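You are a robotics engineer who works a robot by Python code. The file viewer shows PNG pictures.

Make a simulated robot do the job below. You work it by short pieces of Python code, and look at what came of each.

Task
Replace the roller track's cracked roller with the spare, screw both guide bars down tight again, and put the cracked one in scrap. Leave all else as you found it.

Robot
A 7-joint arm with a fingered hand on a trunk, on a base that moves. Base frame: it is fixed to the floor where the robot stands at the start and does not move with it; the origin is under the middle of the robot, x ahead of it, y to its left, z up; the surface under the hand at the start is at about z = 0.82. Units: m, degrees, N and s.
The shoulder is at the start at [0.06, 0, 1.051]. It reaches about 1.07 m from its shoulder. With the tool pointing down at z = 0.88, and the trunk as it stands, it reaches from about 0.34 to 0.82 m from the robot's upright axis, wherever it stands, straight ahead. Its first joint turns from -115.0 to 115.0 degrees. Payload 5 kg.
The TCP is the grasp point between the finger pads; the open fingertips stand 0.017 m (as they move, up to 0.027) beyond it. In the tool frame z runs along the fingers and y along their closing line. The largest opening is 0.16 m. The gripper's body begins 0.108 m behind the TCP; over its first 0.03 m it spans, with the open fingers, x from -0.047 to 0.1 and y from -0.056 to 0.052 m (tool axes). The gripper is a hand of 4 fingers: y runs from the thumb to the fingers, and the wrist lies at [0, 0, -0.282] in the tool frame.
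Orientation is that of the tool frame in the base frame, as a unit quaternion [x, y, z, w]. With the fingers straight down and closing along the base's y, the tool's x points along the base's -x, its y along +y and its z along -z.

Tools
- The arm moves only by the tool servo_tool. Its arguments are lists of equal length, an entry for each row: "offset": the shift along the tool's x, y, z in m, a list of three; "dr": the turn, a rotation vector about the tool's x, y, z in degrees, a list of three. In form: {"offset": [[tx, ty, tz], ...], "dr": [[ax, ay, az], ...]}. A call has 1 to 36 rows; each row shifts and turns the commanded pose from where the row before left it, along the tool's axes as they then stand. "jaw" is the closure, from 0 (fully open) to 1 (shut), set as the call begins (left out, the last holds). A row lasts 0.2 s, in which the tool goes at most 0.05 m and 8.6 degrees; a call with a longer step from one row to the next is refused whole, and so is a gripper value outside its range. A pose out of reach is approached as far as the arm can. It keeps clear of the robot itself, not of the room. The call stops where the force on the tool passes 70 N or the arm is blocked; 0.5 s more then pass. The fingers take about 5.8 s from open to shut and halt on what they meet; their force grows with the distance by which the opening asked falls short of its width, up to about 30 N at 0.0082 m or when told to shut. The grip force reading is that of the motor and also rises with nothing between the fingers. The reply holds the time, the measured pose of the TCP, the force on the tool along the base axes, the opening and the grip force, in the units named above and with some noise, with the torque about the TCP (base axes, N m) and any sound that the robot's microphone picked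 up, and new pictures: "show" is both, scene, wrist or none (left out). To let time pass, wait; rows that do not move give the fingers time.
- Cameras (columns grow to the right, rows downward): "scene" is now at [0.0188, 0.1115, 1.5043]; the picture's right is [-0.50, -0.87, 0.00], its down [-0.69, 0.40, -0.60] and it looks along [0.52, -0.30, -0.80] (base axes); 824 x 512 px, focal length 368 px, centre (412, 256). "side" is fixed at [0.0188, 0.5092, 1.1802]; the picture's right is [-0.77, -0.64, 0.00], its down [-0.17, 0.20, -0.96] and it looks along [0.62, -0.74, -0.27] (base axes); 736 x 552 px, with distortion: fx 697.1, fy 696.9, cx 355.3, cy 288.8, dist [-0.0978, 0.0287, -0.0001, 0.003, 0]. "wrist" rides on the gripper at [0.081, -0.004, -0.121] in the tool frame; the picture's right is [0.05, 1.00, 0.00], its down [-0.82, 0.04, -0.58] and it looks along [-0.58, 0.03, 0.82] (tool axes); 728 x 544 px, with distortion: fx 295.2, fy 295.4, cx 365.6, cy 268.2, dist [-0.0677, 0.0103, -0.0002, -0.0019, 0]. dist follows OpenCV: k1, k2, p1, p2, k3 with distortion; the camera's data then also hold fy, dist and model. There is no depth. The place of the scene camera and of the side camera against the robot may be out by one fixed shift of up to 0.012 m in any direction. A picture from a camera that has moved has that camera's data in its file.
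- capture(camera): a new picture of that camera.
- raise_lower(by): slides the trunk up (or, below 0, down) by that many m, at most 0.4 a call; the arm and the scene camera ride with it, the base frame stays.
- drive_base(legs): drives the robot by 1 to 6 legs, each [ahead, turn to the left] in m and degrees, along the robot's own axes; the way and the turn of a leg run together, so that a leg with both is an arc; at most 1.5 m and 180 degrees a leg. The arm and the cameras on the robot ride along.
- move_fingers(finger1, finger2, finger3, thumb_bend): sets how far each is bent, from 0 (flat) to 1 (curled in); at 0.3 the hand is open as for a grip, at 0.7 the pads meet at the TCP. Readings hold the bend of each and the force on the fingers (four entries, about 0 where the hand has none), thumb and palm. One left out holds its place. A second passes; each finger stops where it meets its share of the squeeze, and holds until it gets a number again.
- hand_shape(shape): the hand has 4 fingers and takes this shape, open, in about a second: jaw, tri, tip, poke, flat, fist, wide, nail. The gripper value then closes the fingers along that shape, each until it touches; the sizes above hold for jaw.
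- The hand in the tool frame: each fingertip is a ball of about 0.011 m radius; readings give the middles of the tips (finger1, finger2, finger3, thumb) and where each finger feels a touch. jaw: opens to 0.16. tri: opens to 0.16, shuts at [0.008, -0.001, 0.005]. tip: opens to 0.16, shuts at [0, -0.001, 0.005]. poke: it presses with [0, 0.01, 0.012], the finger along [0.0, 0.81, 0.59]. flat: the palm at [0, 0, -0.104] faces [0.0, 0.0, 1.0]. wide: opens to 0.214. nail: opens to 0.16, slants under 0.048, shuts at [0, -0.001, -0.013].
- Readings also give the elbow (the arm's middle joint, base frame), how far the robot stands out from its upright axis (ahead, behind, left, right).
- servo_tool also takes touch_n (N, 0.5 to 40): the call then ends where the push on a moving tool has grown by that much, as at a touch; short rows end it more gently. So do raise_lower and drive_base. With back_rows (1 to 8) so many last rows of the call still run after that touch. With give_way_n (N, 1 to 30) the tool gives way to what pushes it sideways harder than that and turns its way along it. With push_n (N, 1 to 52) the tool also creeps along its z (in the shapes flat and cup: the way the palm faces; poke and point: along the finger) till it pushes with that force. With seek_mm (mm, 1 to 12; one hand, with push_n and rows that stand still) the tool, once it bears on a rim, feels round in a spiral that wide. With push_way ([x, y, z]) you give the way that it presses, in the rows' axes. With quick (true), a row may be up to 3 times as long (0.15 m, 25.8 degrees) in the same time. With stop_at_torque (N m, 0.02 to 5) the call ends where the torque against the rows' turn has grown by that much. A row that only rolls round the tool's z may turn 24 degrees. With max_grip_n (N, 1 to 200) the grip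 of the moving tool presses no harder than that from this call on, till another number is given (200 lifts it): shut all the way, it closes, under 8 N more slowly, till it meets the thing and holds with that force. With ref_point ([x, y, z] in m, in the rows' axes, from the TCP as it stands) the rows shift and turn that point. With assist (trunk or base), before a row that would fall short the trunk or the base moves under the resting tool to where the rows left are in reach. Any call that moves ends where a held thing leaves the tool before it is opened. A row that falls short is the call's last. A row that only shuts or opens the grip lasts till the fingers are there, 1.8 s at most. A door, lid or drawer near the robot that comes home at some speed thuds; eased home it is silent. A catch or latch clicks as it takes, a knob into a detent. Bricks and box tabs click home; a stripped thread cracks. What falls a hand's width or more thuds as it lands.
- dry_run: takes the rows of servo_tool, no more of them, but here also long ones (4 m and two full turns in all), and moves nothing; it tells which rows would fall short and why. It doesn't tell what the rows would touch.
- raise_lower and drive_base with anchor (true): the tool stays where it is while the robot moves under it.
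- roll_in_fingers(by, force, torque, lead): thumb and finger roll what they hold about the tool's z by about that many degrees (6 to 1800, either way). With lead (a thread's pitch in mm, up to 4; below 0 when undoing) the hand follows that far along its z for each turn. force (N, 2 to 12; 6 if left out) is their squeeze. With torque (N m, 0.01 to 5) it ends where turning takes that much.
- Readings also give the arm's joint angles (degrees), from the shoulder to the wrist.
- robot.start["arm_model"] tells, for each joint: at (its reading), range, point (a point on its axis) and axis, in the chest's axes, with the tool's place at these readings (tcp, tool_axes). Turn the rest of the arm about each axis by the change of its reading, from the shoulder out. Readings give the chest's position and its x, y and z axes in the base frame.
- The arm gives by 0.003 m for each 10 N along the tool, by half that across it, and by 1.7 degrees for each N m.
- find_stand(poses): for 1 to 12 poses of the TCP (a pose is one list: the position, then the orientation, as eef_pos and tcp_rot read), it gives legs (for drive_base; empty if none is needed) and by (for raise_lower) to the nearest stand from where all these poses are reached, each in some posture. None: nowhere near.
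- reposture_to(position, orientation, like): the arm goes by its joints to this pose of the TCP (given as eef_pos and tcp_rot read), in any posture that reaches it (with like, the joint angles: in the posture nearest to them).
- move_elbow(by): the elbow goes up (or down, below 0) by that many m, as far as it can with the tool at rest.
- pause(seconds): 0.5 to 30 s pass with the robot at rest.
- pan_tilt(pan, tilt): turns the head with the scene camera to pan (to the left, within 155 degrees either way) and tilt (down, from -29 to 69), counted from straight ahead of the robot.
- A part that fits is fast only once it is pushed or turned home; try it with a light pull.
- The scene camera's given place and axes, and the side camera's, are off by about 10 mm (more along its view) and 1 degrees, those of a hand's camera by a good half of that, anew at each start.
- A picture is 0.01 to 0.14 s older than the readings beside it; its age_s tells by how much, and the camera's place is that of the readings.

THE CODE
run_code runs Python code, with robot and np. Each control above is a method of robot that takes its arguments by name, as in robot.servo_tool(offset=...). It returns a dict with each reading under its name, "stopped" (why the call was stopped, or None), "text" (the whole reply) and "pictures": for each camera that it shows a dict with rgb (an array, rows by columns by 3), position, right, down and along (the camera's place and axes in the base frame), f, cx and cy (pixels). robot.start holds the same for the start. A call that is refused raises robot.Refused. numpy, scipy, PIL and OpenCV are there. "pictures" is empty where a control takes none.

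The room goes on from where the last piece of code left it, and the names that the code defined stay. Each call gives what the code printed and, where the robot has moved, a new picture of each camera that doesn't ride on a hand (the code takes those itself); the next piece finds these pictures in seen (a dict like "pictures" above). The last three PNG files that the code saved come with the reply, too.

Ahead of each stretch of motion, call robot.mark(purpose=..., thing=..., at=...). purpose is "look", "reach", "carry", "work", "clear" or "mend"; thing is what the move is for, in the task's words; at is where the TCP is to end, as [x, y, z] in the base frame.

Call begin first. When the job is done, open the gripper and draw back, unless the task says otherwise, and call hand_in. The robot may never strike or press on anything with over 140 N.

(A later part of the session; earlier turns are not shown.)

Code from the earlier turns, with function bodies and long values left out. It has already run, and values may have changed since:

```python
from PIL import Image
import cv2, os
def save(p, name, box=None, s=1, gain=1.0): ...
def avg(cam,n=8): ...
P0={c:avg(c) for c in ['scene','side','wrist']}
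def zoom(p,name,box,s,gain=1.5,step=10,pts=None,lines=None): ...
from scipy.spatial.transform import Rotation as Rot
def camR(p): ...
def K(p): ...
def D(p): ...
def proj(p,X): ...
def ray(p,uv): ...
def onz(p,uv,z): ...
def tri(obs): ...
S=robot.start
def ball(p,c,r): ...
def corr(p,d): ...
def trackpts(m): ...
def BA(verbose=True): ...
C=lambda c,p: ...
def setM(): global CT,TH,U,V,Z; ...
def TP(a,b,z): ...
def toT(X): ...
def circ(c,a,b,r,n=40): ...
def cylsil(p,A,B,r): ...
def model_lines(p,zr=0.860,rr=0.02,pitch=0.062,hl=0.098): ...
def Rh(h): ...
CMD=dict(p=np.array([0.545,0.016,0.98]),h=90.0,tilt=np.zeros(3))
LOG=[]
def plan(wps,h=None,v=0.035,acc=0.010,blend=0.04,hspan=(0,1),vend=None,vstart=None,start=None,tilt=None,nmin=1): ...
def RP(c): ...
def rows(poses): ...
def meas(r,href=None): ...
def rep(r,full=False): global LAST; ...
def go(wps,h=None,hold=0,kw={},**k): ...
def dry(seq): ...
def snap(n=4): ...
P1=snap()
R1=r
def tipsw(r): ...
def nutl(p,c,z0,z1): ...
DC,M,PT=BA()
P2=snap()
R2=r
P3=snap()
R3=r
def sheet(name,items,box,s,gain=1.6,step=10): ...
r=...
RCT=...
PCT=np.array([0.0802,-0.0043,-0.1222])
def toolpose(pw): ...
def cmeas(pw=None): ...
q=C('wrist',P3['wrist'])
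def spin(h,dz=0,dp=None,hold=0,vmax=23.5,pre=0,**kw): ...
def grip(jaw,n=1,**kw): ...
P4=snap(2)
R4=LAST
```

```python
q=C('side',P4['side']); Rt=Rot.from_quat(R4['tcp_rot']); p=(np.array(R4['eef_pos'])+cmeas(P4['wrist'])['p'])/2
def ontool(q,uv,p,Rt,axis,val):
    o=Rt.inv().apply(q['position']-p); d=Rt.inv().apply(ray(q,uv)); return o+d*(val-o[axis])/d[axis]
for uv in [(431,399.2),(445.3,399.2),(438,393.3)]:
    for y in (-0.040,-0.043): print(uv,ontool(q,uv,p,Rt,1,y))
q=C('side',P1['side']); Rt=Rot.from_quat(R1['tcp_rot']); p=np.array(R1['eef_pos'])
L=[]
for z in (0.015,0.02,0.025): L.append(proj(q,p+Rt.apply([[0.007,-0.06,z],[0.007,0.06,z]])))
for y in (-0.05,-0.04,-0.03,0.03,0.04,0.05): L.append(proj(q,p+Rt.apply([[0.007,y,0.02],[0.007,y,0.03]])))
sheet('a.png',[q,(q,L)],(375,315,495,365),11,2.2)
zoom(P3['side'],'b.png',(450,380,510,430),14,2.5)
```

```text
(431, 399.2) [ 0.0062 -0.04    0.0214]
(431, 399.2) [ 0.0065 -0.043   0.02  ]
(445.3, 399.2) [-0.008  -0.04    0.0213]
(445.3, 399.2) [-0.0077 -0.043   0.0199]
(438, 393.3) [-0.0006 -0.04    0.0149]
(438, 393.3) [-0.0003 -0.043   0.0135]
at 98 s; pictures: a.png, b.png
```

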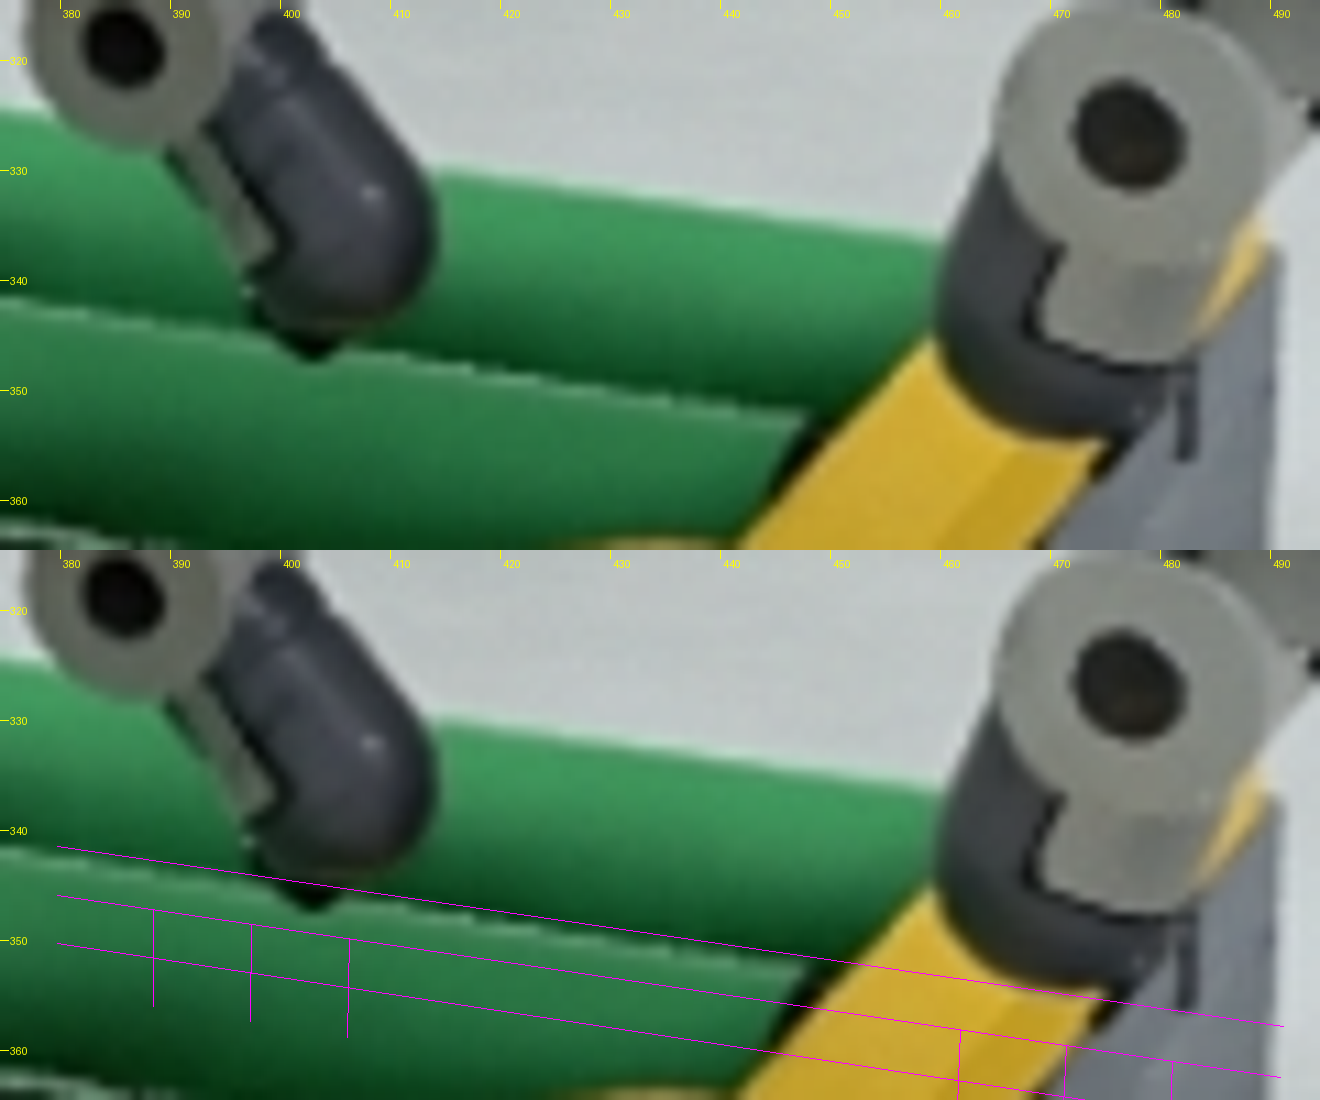

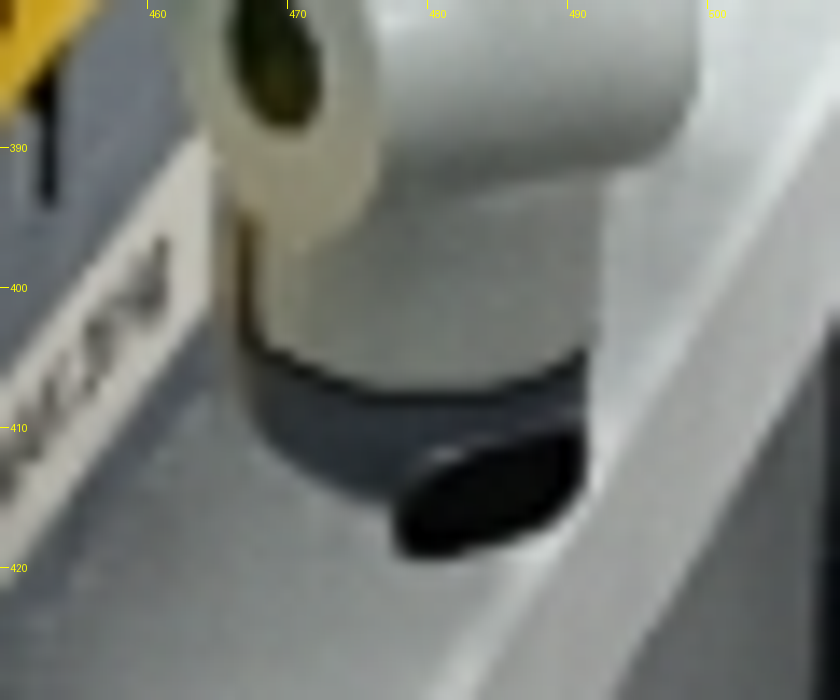

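```python
spin(-42,dz=0.0035)
robot.mark(purpose='work',thing='nut of the near guide bar',at=TP(-M[4],0,0.912).tolist())
grip(0.86,max_grip_n=10)
P5=snap(2); R5=LAST
spin(135,dz=0.0003,stop_at_torque=0.4)
P6=snap(2); R6=LAST
sheet('a.png',[P5['side'],P6['side']],(380,335,500,410),8)
sheet('b.png',[P5['wrist'],P6['wrist']],(250,180,480,300),5)
```

```text
t 98.9 stop stopped in row 2: the held thing left the tool; the commanded pose is now the measured one pos [ 0.3958 -0.0743  0.9037] T [-0.1101 -0.0011  0.9037] h -41.84 tilt [-0.21 -0.09 -0.  ] err mm [ 0.3 -1.  -0.8]
  F [-0.6, -0.3, -0.1] M [-0.02, -0.01, 0.0] gap 0.046 grip 0.0 ff [0.0, 0.0, 0.0, 0.0, 0.1, 0.1] j [7.9, -0.1, -4.5, 135.5, -13.9, 51.8, 16.1]
  tips [[0.0305, 0.1175, -0.0084], [0.0009, 0.0354, 0.0067], [-0.0298, 0.1246, -0.0142], [0.0, -0.0364, 0.0037]]
   {"joints allow a turn about the tool's z of": [150.0, -180.0], 'stopped in row 2': 'the held thing left the tool; the commanded pose is now the measured one'}
t 100.0 stop None pos [ 0.3947 -0.0742  0.9041] T [-0.1112 -0.0007  0.9041] h -42.10 tilt [-0.26  0.01 -0.  ] err mm [-0.8 -0.9 -0.4]
  F [-1.5, 1.2, -0.1] M [0.0, -0.02, 0.0] gap 0.0284 grip 10.2 ff [0.0, 7.0, 0.0, 0.0, 8.6, 0.0] j [7.9, -0.1, -4.4, 135.5, -13.9, 51.9, 16.3]
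  tips [[0.0308, 0.1132, -0.0049], [-0.0004, 0.0226, 0.0057], [-0.0304, 0.1133, -0.0057], [0.0, -0.0273, 0.0037]]
   {'mean force': [-0.79, 0.8, 0.09], 'touch': [None, [0.0002, 0.0137, 0.0073], None, [-0.0001, -0.0167, 0.0076]], "joints allow a turn about the tool's z of": [150.0, -180.0]}
t 102.4 stop None pos [ 0.3951 -0.0733  0.9045] T [-0.1106  0.0001  0.9045] h 135.43 tilt [-0.26  0.02 -0.  ] err mm [-0.4 -0.  -0.3]
  F [-0.9, 6.2, 2.1] M [0.07, 0.04, -0.04] gap 0.0277 grip 9.7 ff [0.0, 10.9, 0.0, 0.0, 5.3, 0.1] j [7.1, -0.1, -5.0, 135.3, -14.1, 52.3, -161.1]
  tips [[0.0298, 0.0941, 0.0043], [0.0, 0.0248, 0.0058], [-0.03, 0.0946, 0.004], [0.0002, -0.0239, 0.003]]
   {'touch': [None, [0.0, 0.0166, 0.0067], None, [-0.0005, -0.0141, 0.007]], "joints allow a turn about the tool's z of": [330.0, -10.0]}
at 102 s; pictures: scene, side, a.png, b.png
```

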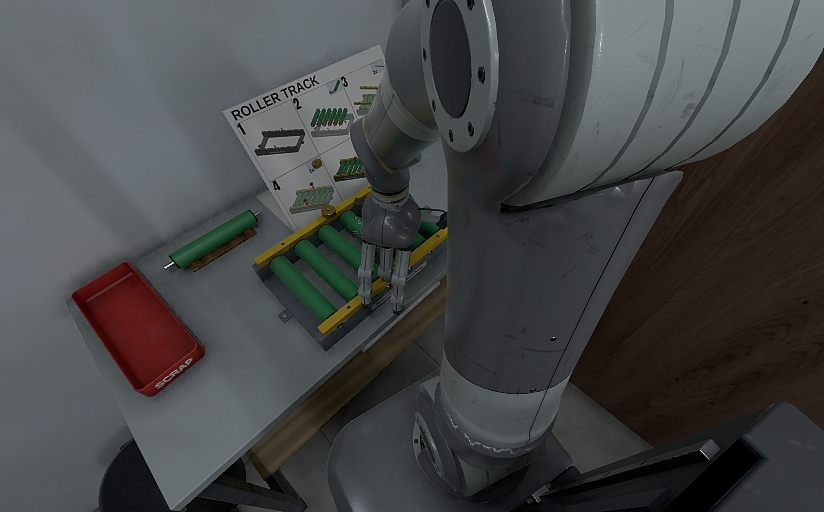

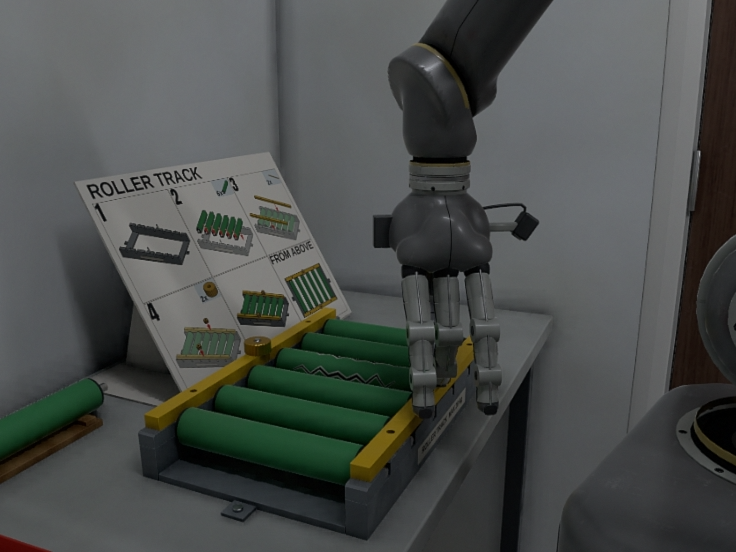

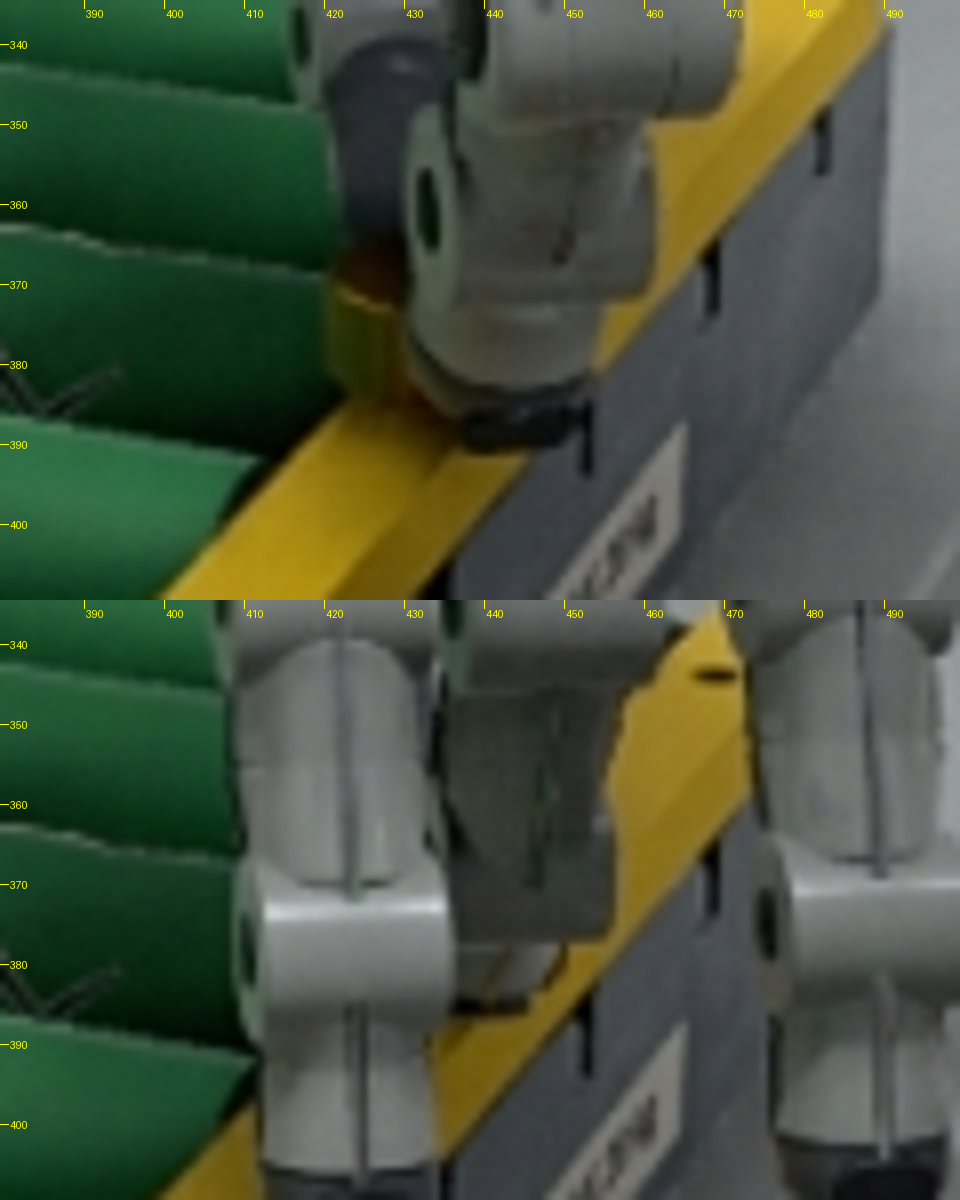

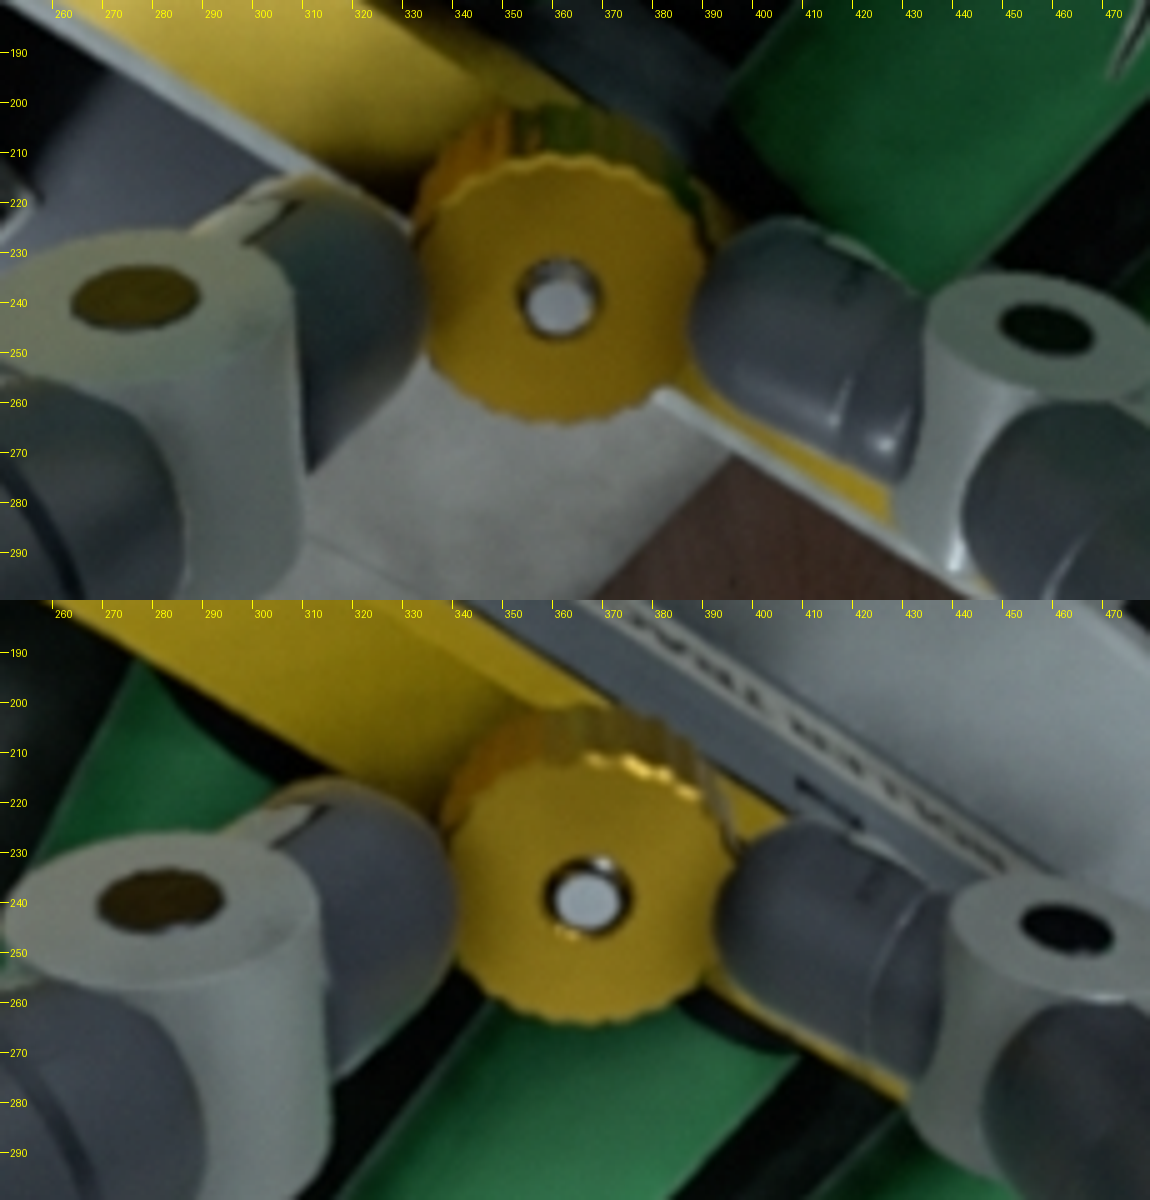

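```python
PP=[]
spin(-170,dp=[-0.0011,0.0009,0.0002],pre=1,jaw=0.73)
PP.append(snap(3))
spin(130,dz=0.0002,pre=1,jaw=0.86,stop_at_torque=0.4)
PP.append(snap(3))
if not LAST['stopped']:
    spin(-170,pre=1,jaw=0.73)
    PP.append(snap(3))
sheet('a.png',[(P['side'],nutl(C('side',P['side']),PT['ns'],0.8814,0.8954)) for P in (PP[0],PP[-1])],(415,350,456,392),16)
sheet('b.png',[P['wrist'] for P in PP],(300,195,430,275),6)
```

```text
t 107.7 stop None pos [ 0.3952 -0.0736  0.9036] T [-0.1105 -0.0003  0.9036] h -170.43 tilt [-0.38 -0.28 -0.  ] err mm [ 0.8 -1.2 -1.4]
  F [-0.1, 0.7, -0.9] M [0.01, 0.05, 0.02] gap 0.0441 grip 0.1 ff [0.1, 0.0, 0.0, 0.1, 0.0, 0.0] j [7.6, -0.3, -4.5, 135.7, -14.1, 51.7, 145.1]
  tips [[0.0301, 0.123, -0.0135], [-0.0003, 0.0325, 0.0068], [-0.0305, 0.1238, -0.0146], [0.0, -0.0337, 0.0044]]
   {"joints allow a turn about the tool's z of": [20.0, -310.0]}
t 112.4 stop None pos [ 0.3937 -0.0732  0.9032] T [-0.1119  0.0005  0.9032] h 130.35 tilt [ 0.15 -0.07 -0.  ] err mm [-0.7 -0.8 -2. ]
  F [-2.1, 1.8, 1.1] M [0.02, 0.01, -0.07] gap 0.0272 grip 10.1 ff [0.0, 10.1, 0.0, 0.1, 7.3, 0.0] j [6.1, -0.3, -6.2, 135.6, -13.7, 52.1, -156.3]
  tips [[0.0304, 0.1029, 0.0019], [-0.0004, 0.024, 0.006], [-0.0298, 0.1073, -0.0013], [0.0001, -0.0248, 0.0023]]
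   {'touch': [None, [-0.0003, 0.0155, 0.0054], None, [-0.0003, -0.0155, 0.0053]], "joints allow a turn about the tool's z of": [320.0, -10.0]}
t 116.9 stop None pos [ 0.3957 -0.074   0.9034] T [-0.1102 -0.0008  0.9034] h -170.51 tilt [-0.24 -0.1  -0.  ] err mm [ 1.3 -1.6 -1.8]
  F [0.1, -0.6, 0.3] M [0.02, -0.04, 0.02] gap 0.0428 grip 0.1 ff [0.0, 0.0, 0.0, 0.1, 0.0, 0.1] j [7.1, -0.3, -5.2, 135.6, -14.1, 52.0, 144.7]
  tips [[0.0307, 0.1207, -0.0101], [-0.0001, 0.0321, 0.0074], [-0.0303, 0.125, -0.0142], [0.0004, -0.0342, 0.0043]]
   {"joints allow a turn about the tool's z of": [20.0, -310.0]}
at 117 s; pictures: scene, side, a.png, b.png
```

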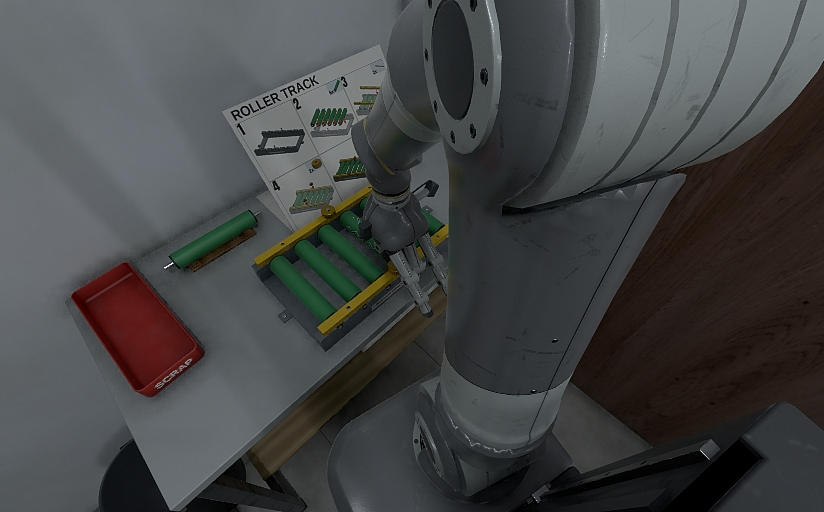

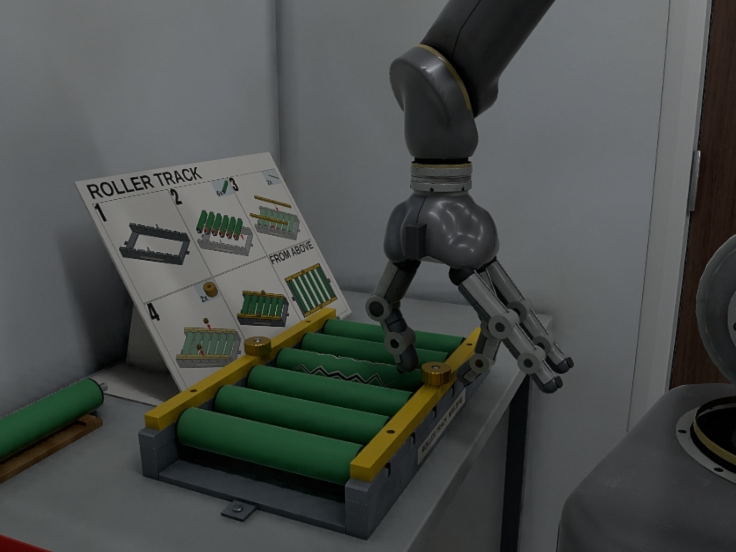

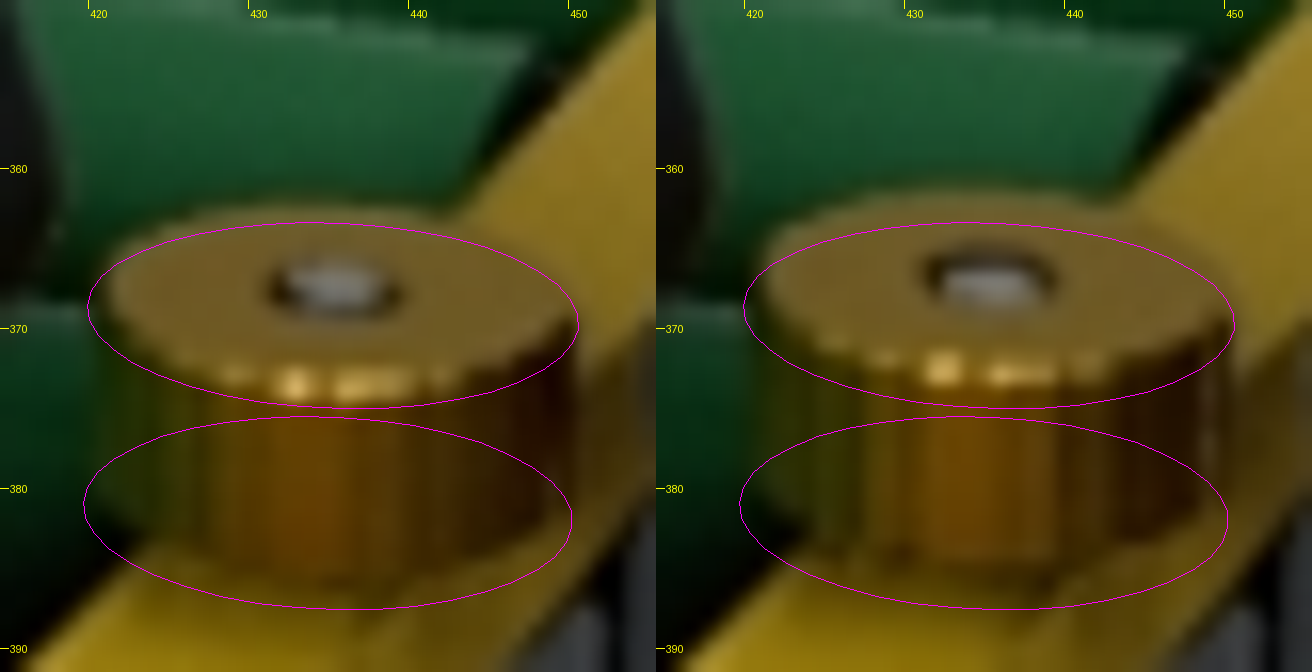

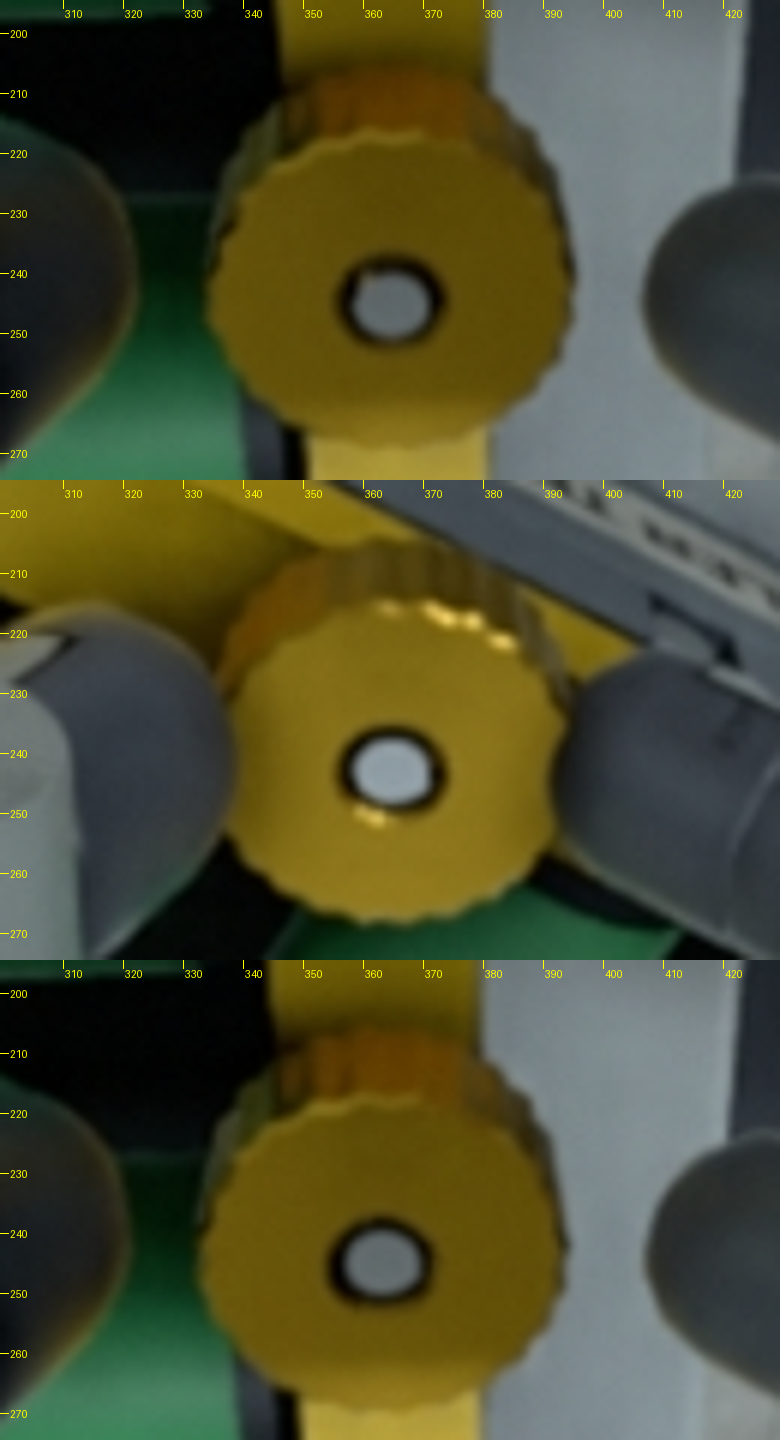

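```python
def toolcam():
    R=RCT.as_matrix(); p=dict(P0['wrist']); p.update(position=PCT.copy(),right=R[:,0],down=R[:,1],along=R[:,2]); return C('wrist',p)
e=onz(toolcam(),(364.2,240.2),0.0086); print('axis err',e); PCT[:2]-=e[:2]; TC=toolcam(); print(PCT)
def hole(pw,uv,rad=16):
    a=pw['rgb'].astype(float); y=a[...,0]-a[...,2]; u,v=uv
    for it in range(3):
        yy,xx=np.mgrid[:a.shape[0],:a.shape[1]]; d=np.hypot(xx-u,yy-v)
        ref=np.median(y[(d>rad-3)&(d<rad+2)]); m=((y<0.62*ref)&(d<rad)).astype(np.uint8)
        cs,_=cv2.findContours(m,cv2.RETR_EXTERNAL,cv2.CHAIN_APPROX_NONE); c=cv2.convexHull(max(cs,key=len)); mo=cv2.moments(c)
        u,v=mo['m10']/mo['m00'],mo['m01']/mo['m00']
    return np.array([u,v]),mo['m00']
def nutoff(ztop):
    pw=avg('wrist',2); m=cmeas(pw); zt=(m['p'][2]+LAST['eef_pos'][2])/2-ztop
    uv,A=hole(pw,proj(TC,[0,0,zt])[0]); e=onz(TC,uv,zt); w=Rh(m['h']).apply([e[0],e[1],0])
    print('   hole',np.round(uv,1),'area %.0f'%A,'zt %.4f'%zt,'world off mm',np.round(w*1000,1)); return w,pw
def brief(r):
    m=meas(r); print('t',r['t'],r['stopped'],'T',toT(m['p']),'h %.0f'%m['h'],'tilt',np.round(m['tilt'][:2],1),'F',r.get('mean force',r['wrist_force']),'Mz',r['moment'][2],'gap',r['finger_gap'],'touch',[t for t in r.get('touch',[]) if t], [l for l in r['text'].split('\n') if 'sound' in l or 'heard' in l])
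VERB=False
_rep=rep
def rep(r,full=False):
    global LAST
    if VERB or full: return _rep(r,full)
    LAST=r; LOG.append({k:v for k,v in r.items() if k!='pictures'}); brief(r); return r
CMD['p'][2]=0.9035
rise=0.0024; W=[]
for i in range(4):
    w,pw=nutoff(0.8954+rise); W.append(pw)
    w=np.clip(w,-0.003,0.003)
    spin(130,dz=0.00104,dp=0.6*w,pre=1,jaw=0.86,stop_at_torque=0.4); rise+=0.00104
    if LAST['stopped']: break
    nutoff(0.8954+rise)
    spin(-170,dz=max(0.9037,0.8954+rise+0.004)-CMD['p'][2],pre=1,jaw=0.74)
    if LAST['stopped']: break
P=snap(3)
sheet('a.png',[(P['side'],nutl(C('side',P['side']),PT['ns'],0.8814+rise,0.8954+rise)),P['side']],(410,345,460,395),13)
sheet('b.png',W+[P['wrist']],(330,200,400,280),4)
```

```text
axis err [-0.0004  0.0001  0.0086]
[ 0.0806 -0.0044 -0.1222]
   hole [362.8 245.2] area 200 zt 0.0064 world off mm [0.3 1.8 0. ]
t 121.4 None T [-0.1118  0.0012  0.9042] h 130 tilt [-0.2  0.3] F [-3.7, 0.0, -0.3] Mz -0.01 gap 0.0279 touch [[-0.0004, 0.0148, 0.0058], [0.0001, -0.0162, 0.0046]] []
   hole [364.1 244. ] area 195 zt 0.0065 world off mm [0.7 0.7 0. ]
t 126.3 None T [-0.1112  0.0004  0.9045] h -170 tilt [-0.4  0.2] F [-0.4, 0.4, 0.4] Mz 0.02 gap 0.0419 touch [] []
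   hole [364.5 244. ] area 200 zt 0.0055 world off mm [-0.2  0.3  0. ]
t 130.8 None T [-0.1112  0.001   0.9048] h 130 tilt [-0.3 -0.2] F [0.1, -0.2, -0.4] Mz 0.03 gap 0.0285 touch [[0.0004, 0.0152, 0.006], [0.0005, -0.0162, 0.0042]] []
   hole [364.3 243.1] area 200 zt 0.0055 world off mm [-0.2 -0.1  0. ]
t 135.3 None T [-0.1103  0.0014  0.9039] h -170 tilt [-0.2 -0.1] F [0.6, 0.2, 0.1] Mz 0.01 gap 0.042 touch [] []
   hole [364.9 245.1] area 210 zt 0.0044 world off mm [-0.4  0.3  0. ]
t 139.7 None T [-0.1104  0.0012  0.9041] h 130 tilt [-0.2 -0.2] F [-1.2, -0.4, 0.1] Mz -0.03 gap 0.0272 touch [[-0.0002, 0.0158, 0.0058], [-0.0002, -0.0157, 0.0038]] []
   hole [364.9 244.2] area 199 zt 0.0039 world off mm [-0.6 -0.1  0. ]
t 144.2 None T [-0.1106  0.0009  0.9047] h -171 tilt [-0.1 -0.2] F [0.0, 0.1, 0.2] Mz -0.02 gap 0.042 touch [] []
   hole [363.8 245.2] area 201 zt 0.0036 world off mm [0.2 0.  0. ]
t 148.5 None T [-0.11    0.002   0.9049] h 130 tilt [0.1 0.1] F [-2.2, 0.3, -0.1] Mz 0.01 gap 0.0283 touch [[-0.0001, 0.0148, 0.0065], [-0.0001, -0.0164, 0.0046]] []
   hole [364.4 246. ] area 194 zt 0.0037 world off mm [0.3 0.4 0. ]
t 153.0 None T [-0.1104  0.0006  0.9055] h -170 tilt [ 0.1 -0.1] F [-0.8, -0.5, 0.0] Mz 0.02 gap 0.0411 touch [] []
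at 153 s; pictures: scene, side, a.png, b.png
```

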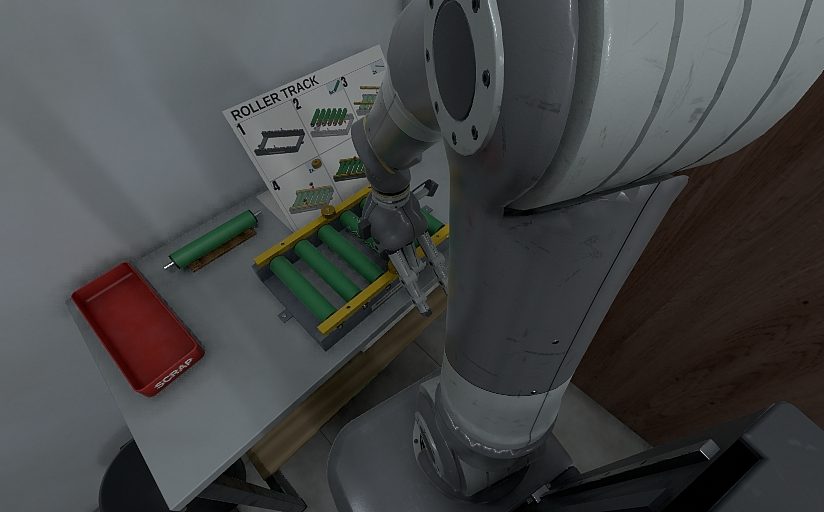

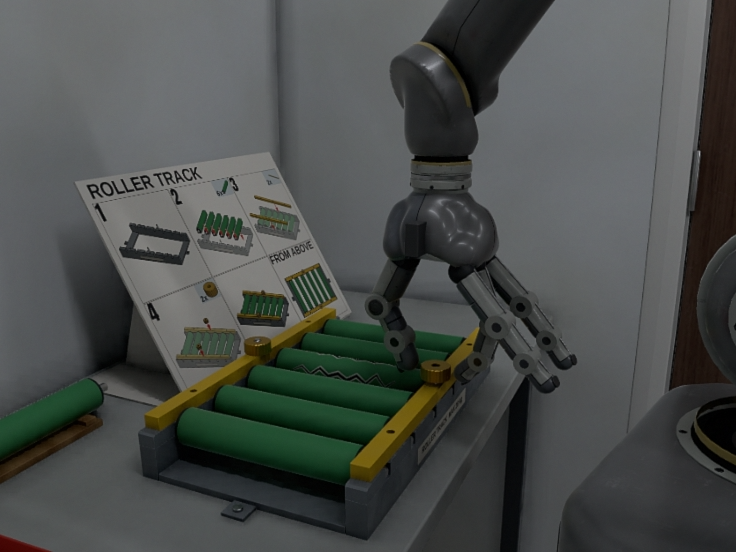

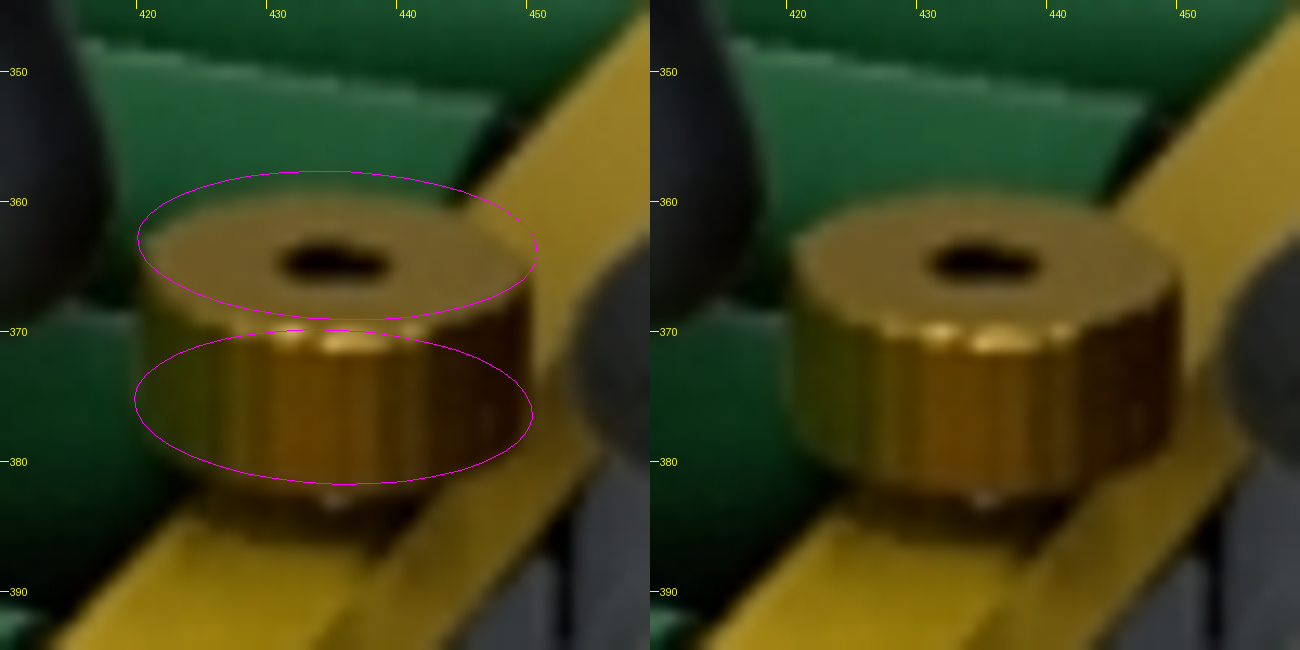

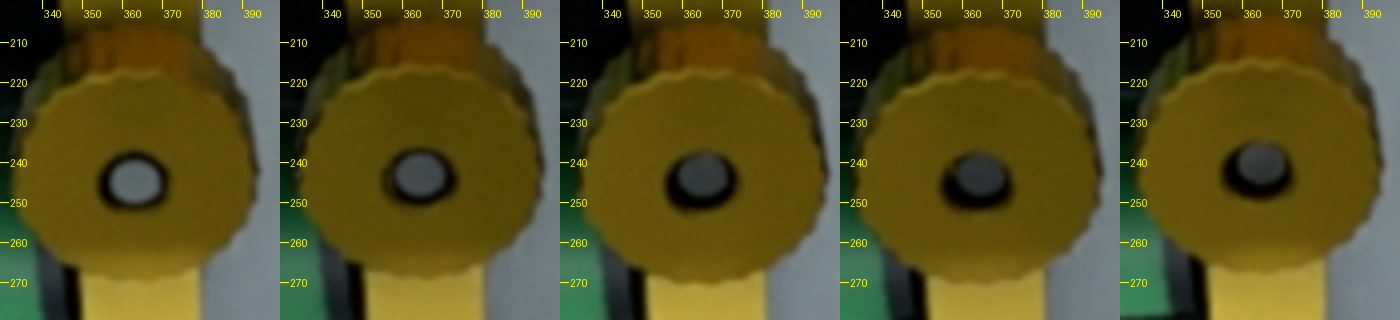

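```python
Pa=P
spin(-120,dz=0.0025,pre=1,hold=2,jaw=0.86,stop_at_torque=0.4)
P=snap(3); print(LAST['fingertips'])
sheet('a.png',[Pa['side'],P['side']],(400,335,470,395),9)
sheet('b.png',[Pa['wrist'],P['wrist']],(320,200,410,280),6)
```

```text
t 155.6 None T [-0.1097  0.0016  0.9093] h -120 tilt [-0.1 -0.1] F [-0.01, -0.18, -0.81] Mz -0.01 gap 0.029 touch [[0.0003, 0.0144, 0.006], [0.0004, -0.0156, 0.0042]] []
[[0.0294, 0.0943, 0.0057], [-0.0003, 0.0226, 0.0056], [-0.0297, 0.096, 0.0044], [-0.0003, -0.0257, 0.0031]]
at 156 s; pictures: scene, side, a.png, b.png
```

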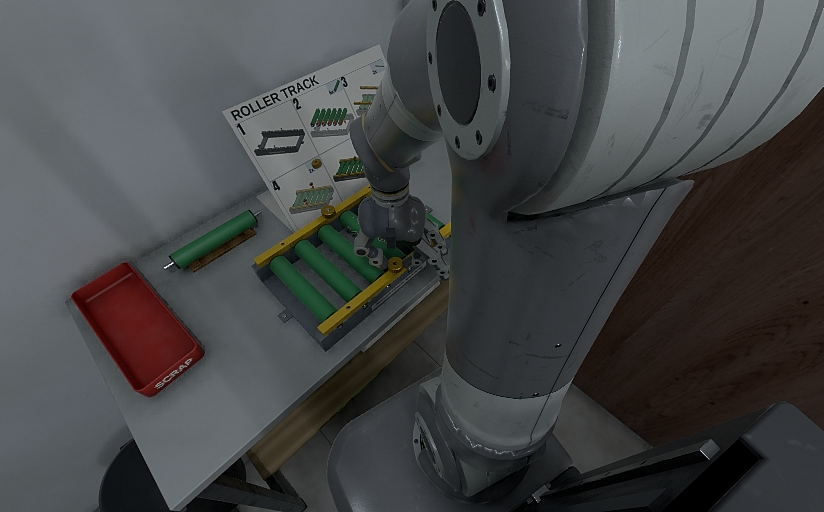

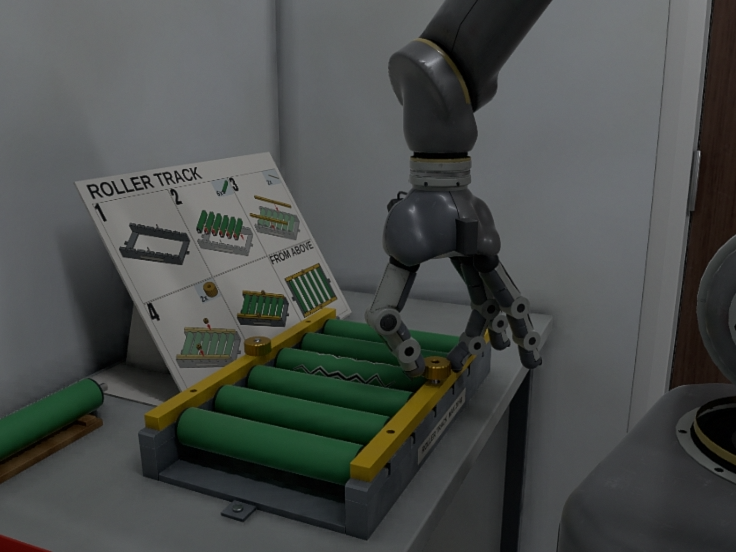

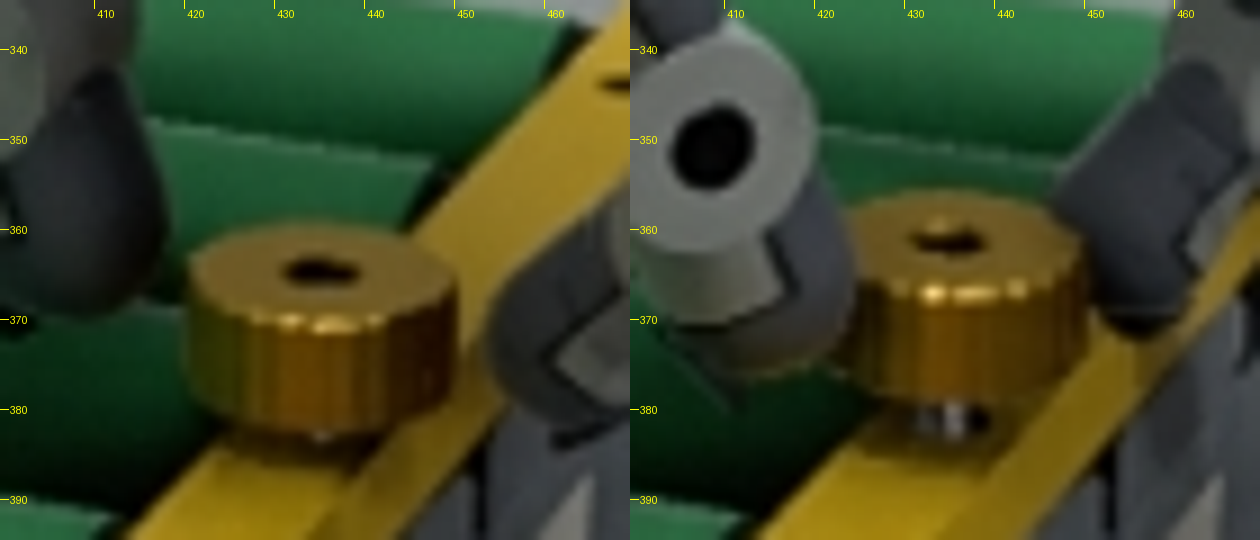

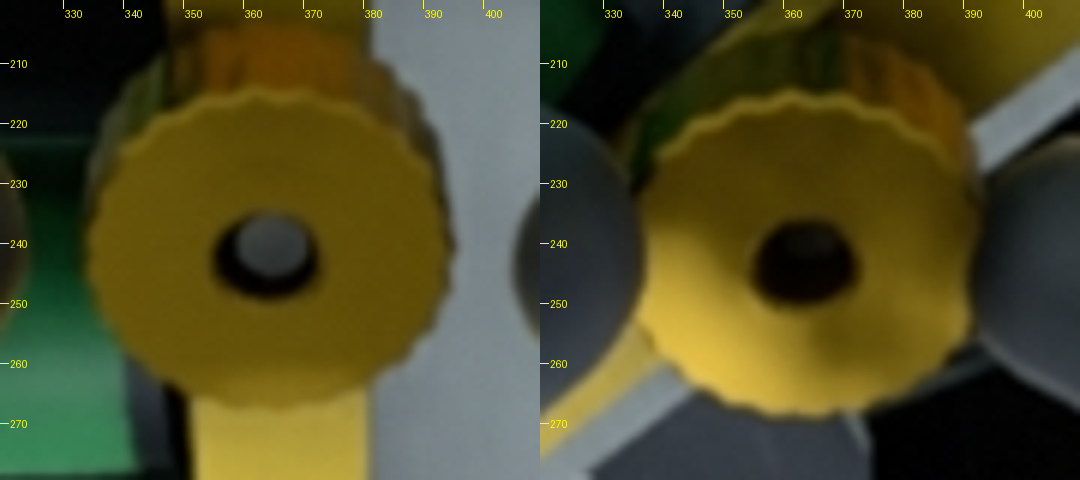

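```python
Q0={c:C(c,P0[c]) for c in P0}
for o in ([('wrist',(326.7,337)),('scene',(310.7,183.5))],[('wrist',(356.3,308.5)),('scene',(304.5,199.8)),('side',(198.3,345.8))]):
    X,e=tri([(Q0[c],uv) for c,uv in o]); print('sign',toT(X),e)
NUTHELD=P
N1=TP(-0.07,-0.29,0.8375)
robot.mark(purpose='carry',thing='nut of the near guide bar',at=N1.tolist())
p=CMD['p'].copy()
go([[p[0],p[1],0.95],[N1[0],N1[1],0.95],N1+0.012*Z],vstart=(0.01,0.005),v=0.03,acc=0.008,blend=[0.025,0.04])
P=snap(2)
if not LAST['stopped']:
    go([N1-0.004*Z],v=0.002,touch_n=2.0)
Pb=snap(2); print(LAST['text'])
sheet('a.png',[P['wrist'],Pb['wrist']],(250,180,480,300),5)
```

```text
sign [ 0.2084 -0.0247  0.894 ] [array([-0. , -0.2]), array([-0. , -0.1])]
sign [0.1876 0.0118 0.8802] [array([ 0.3, -0. ]), array([-0. , -0.2]), array([0.3, 0.3])]
t 156.7 stopped in row 4: the held thing left the tool; the commanded pose is now the measured one T [-0.1108 -0.0004  0.933 ] h -120 tilt [-0.3 -0.1] F [0.4, -0.5, -0.4] Mz 0.01 gap 0.0212 touch [] []
t: 156.7
eef_pos: [0.395, -0.0738, 0.933]
tcp_rot: [0.966, -0.259, 0.001, 0.002]
wrist_force: [0.4, -0.5, -0.4]
moment: [-0.03, 0.0, 0.01]
finger_gap: 0.0212
grasp_force: 0.1
shape: tip
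bend: [0.05, 0.65, 0.05, 0.65]
finger forces: [0.1, 0.0, 0.0, 0.0, 0.0, 0.1]
fingertips: [[0.0295, 0.1205, -0.0124], [-0.0007, 0.021, 0.0057], [-0.0297, 0.1204, -0.0104], [0.0005, -0.0231, 0.0048]]
joint angles: [6.7, -3.2, -5.4, 133.6, -16.2, 57.9, 92.8]
elbow: [0.0779, -0.007, 1.439]
joints allow a turn about the tool's z of: [80.0, -260.0]
trunk travel left (down, up): [-0.66, 0.33]
robot x, y, heading: [0.0032, 0.0025, -0.0]
stands out: [0.495, 0.302, 0.345, 0.345]
chest position: [0.0001, -0.0014, 1.0511]
chest axes: [[1.0, 0.0001, 0.0001], [-0.0001, 1.0, 0.0001], [-0.0001, -0.0001, 1.0]]
head pan, tilt: [-29.8, 52.8]
stopped in row 4: the held thing left the tool; the commanded pose is now the measured one
at 157 s; pictures: scene, side, a.png
```

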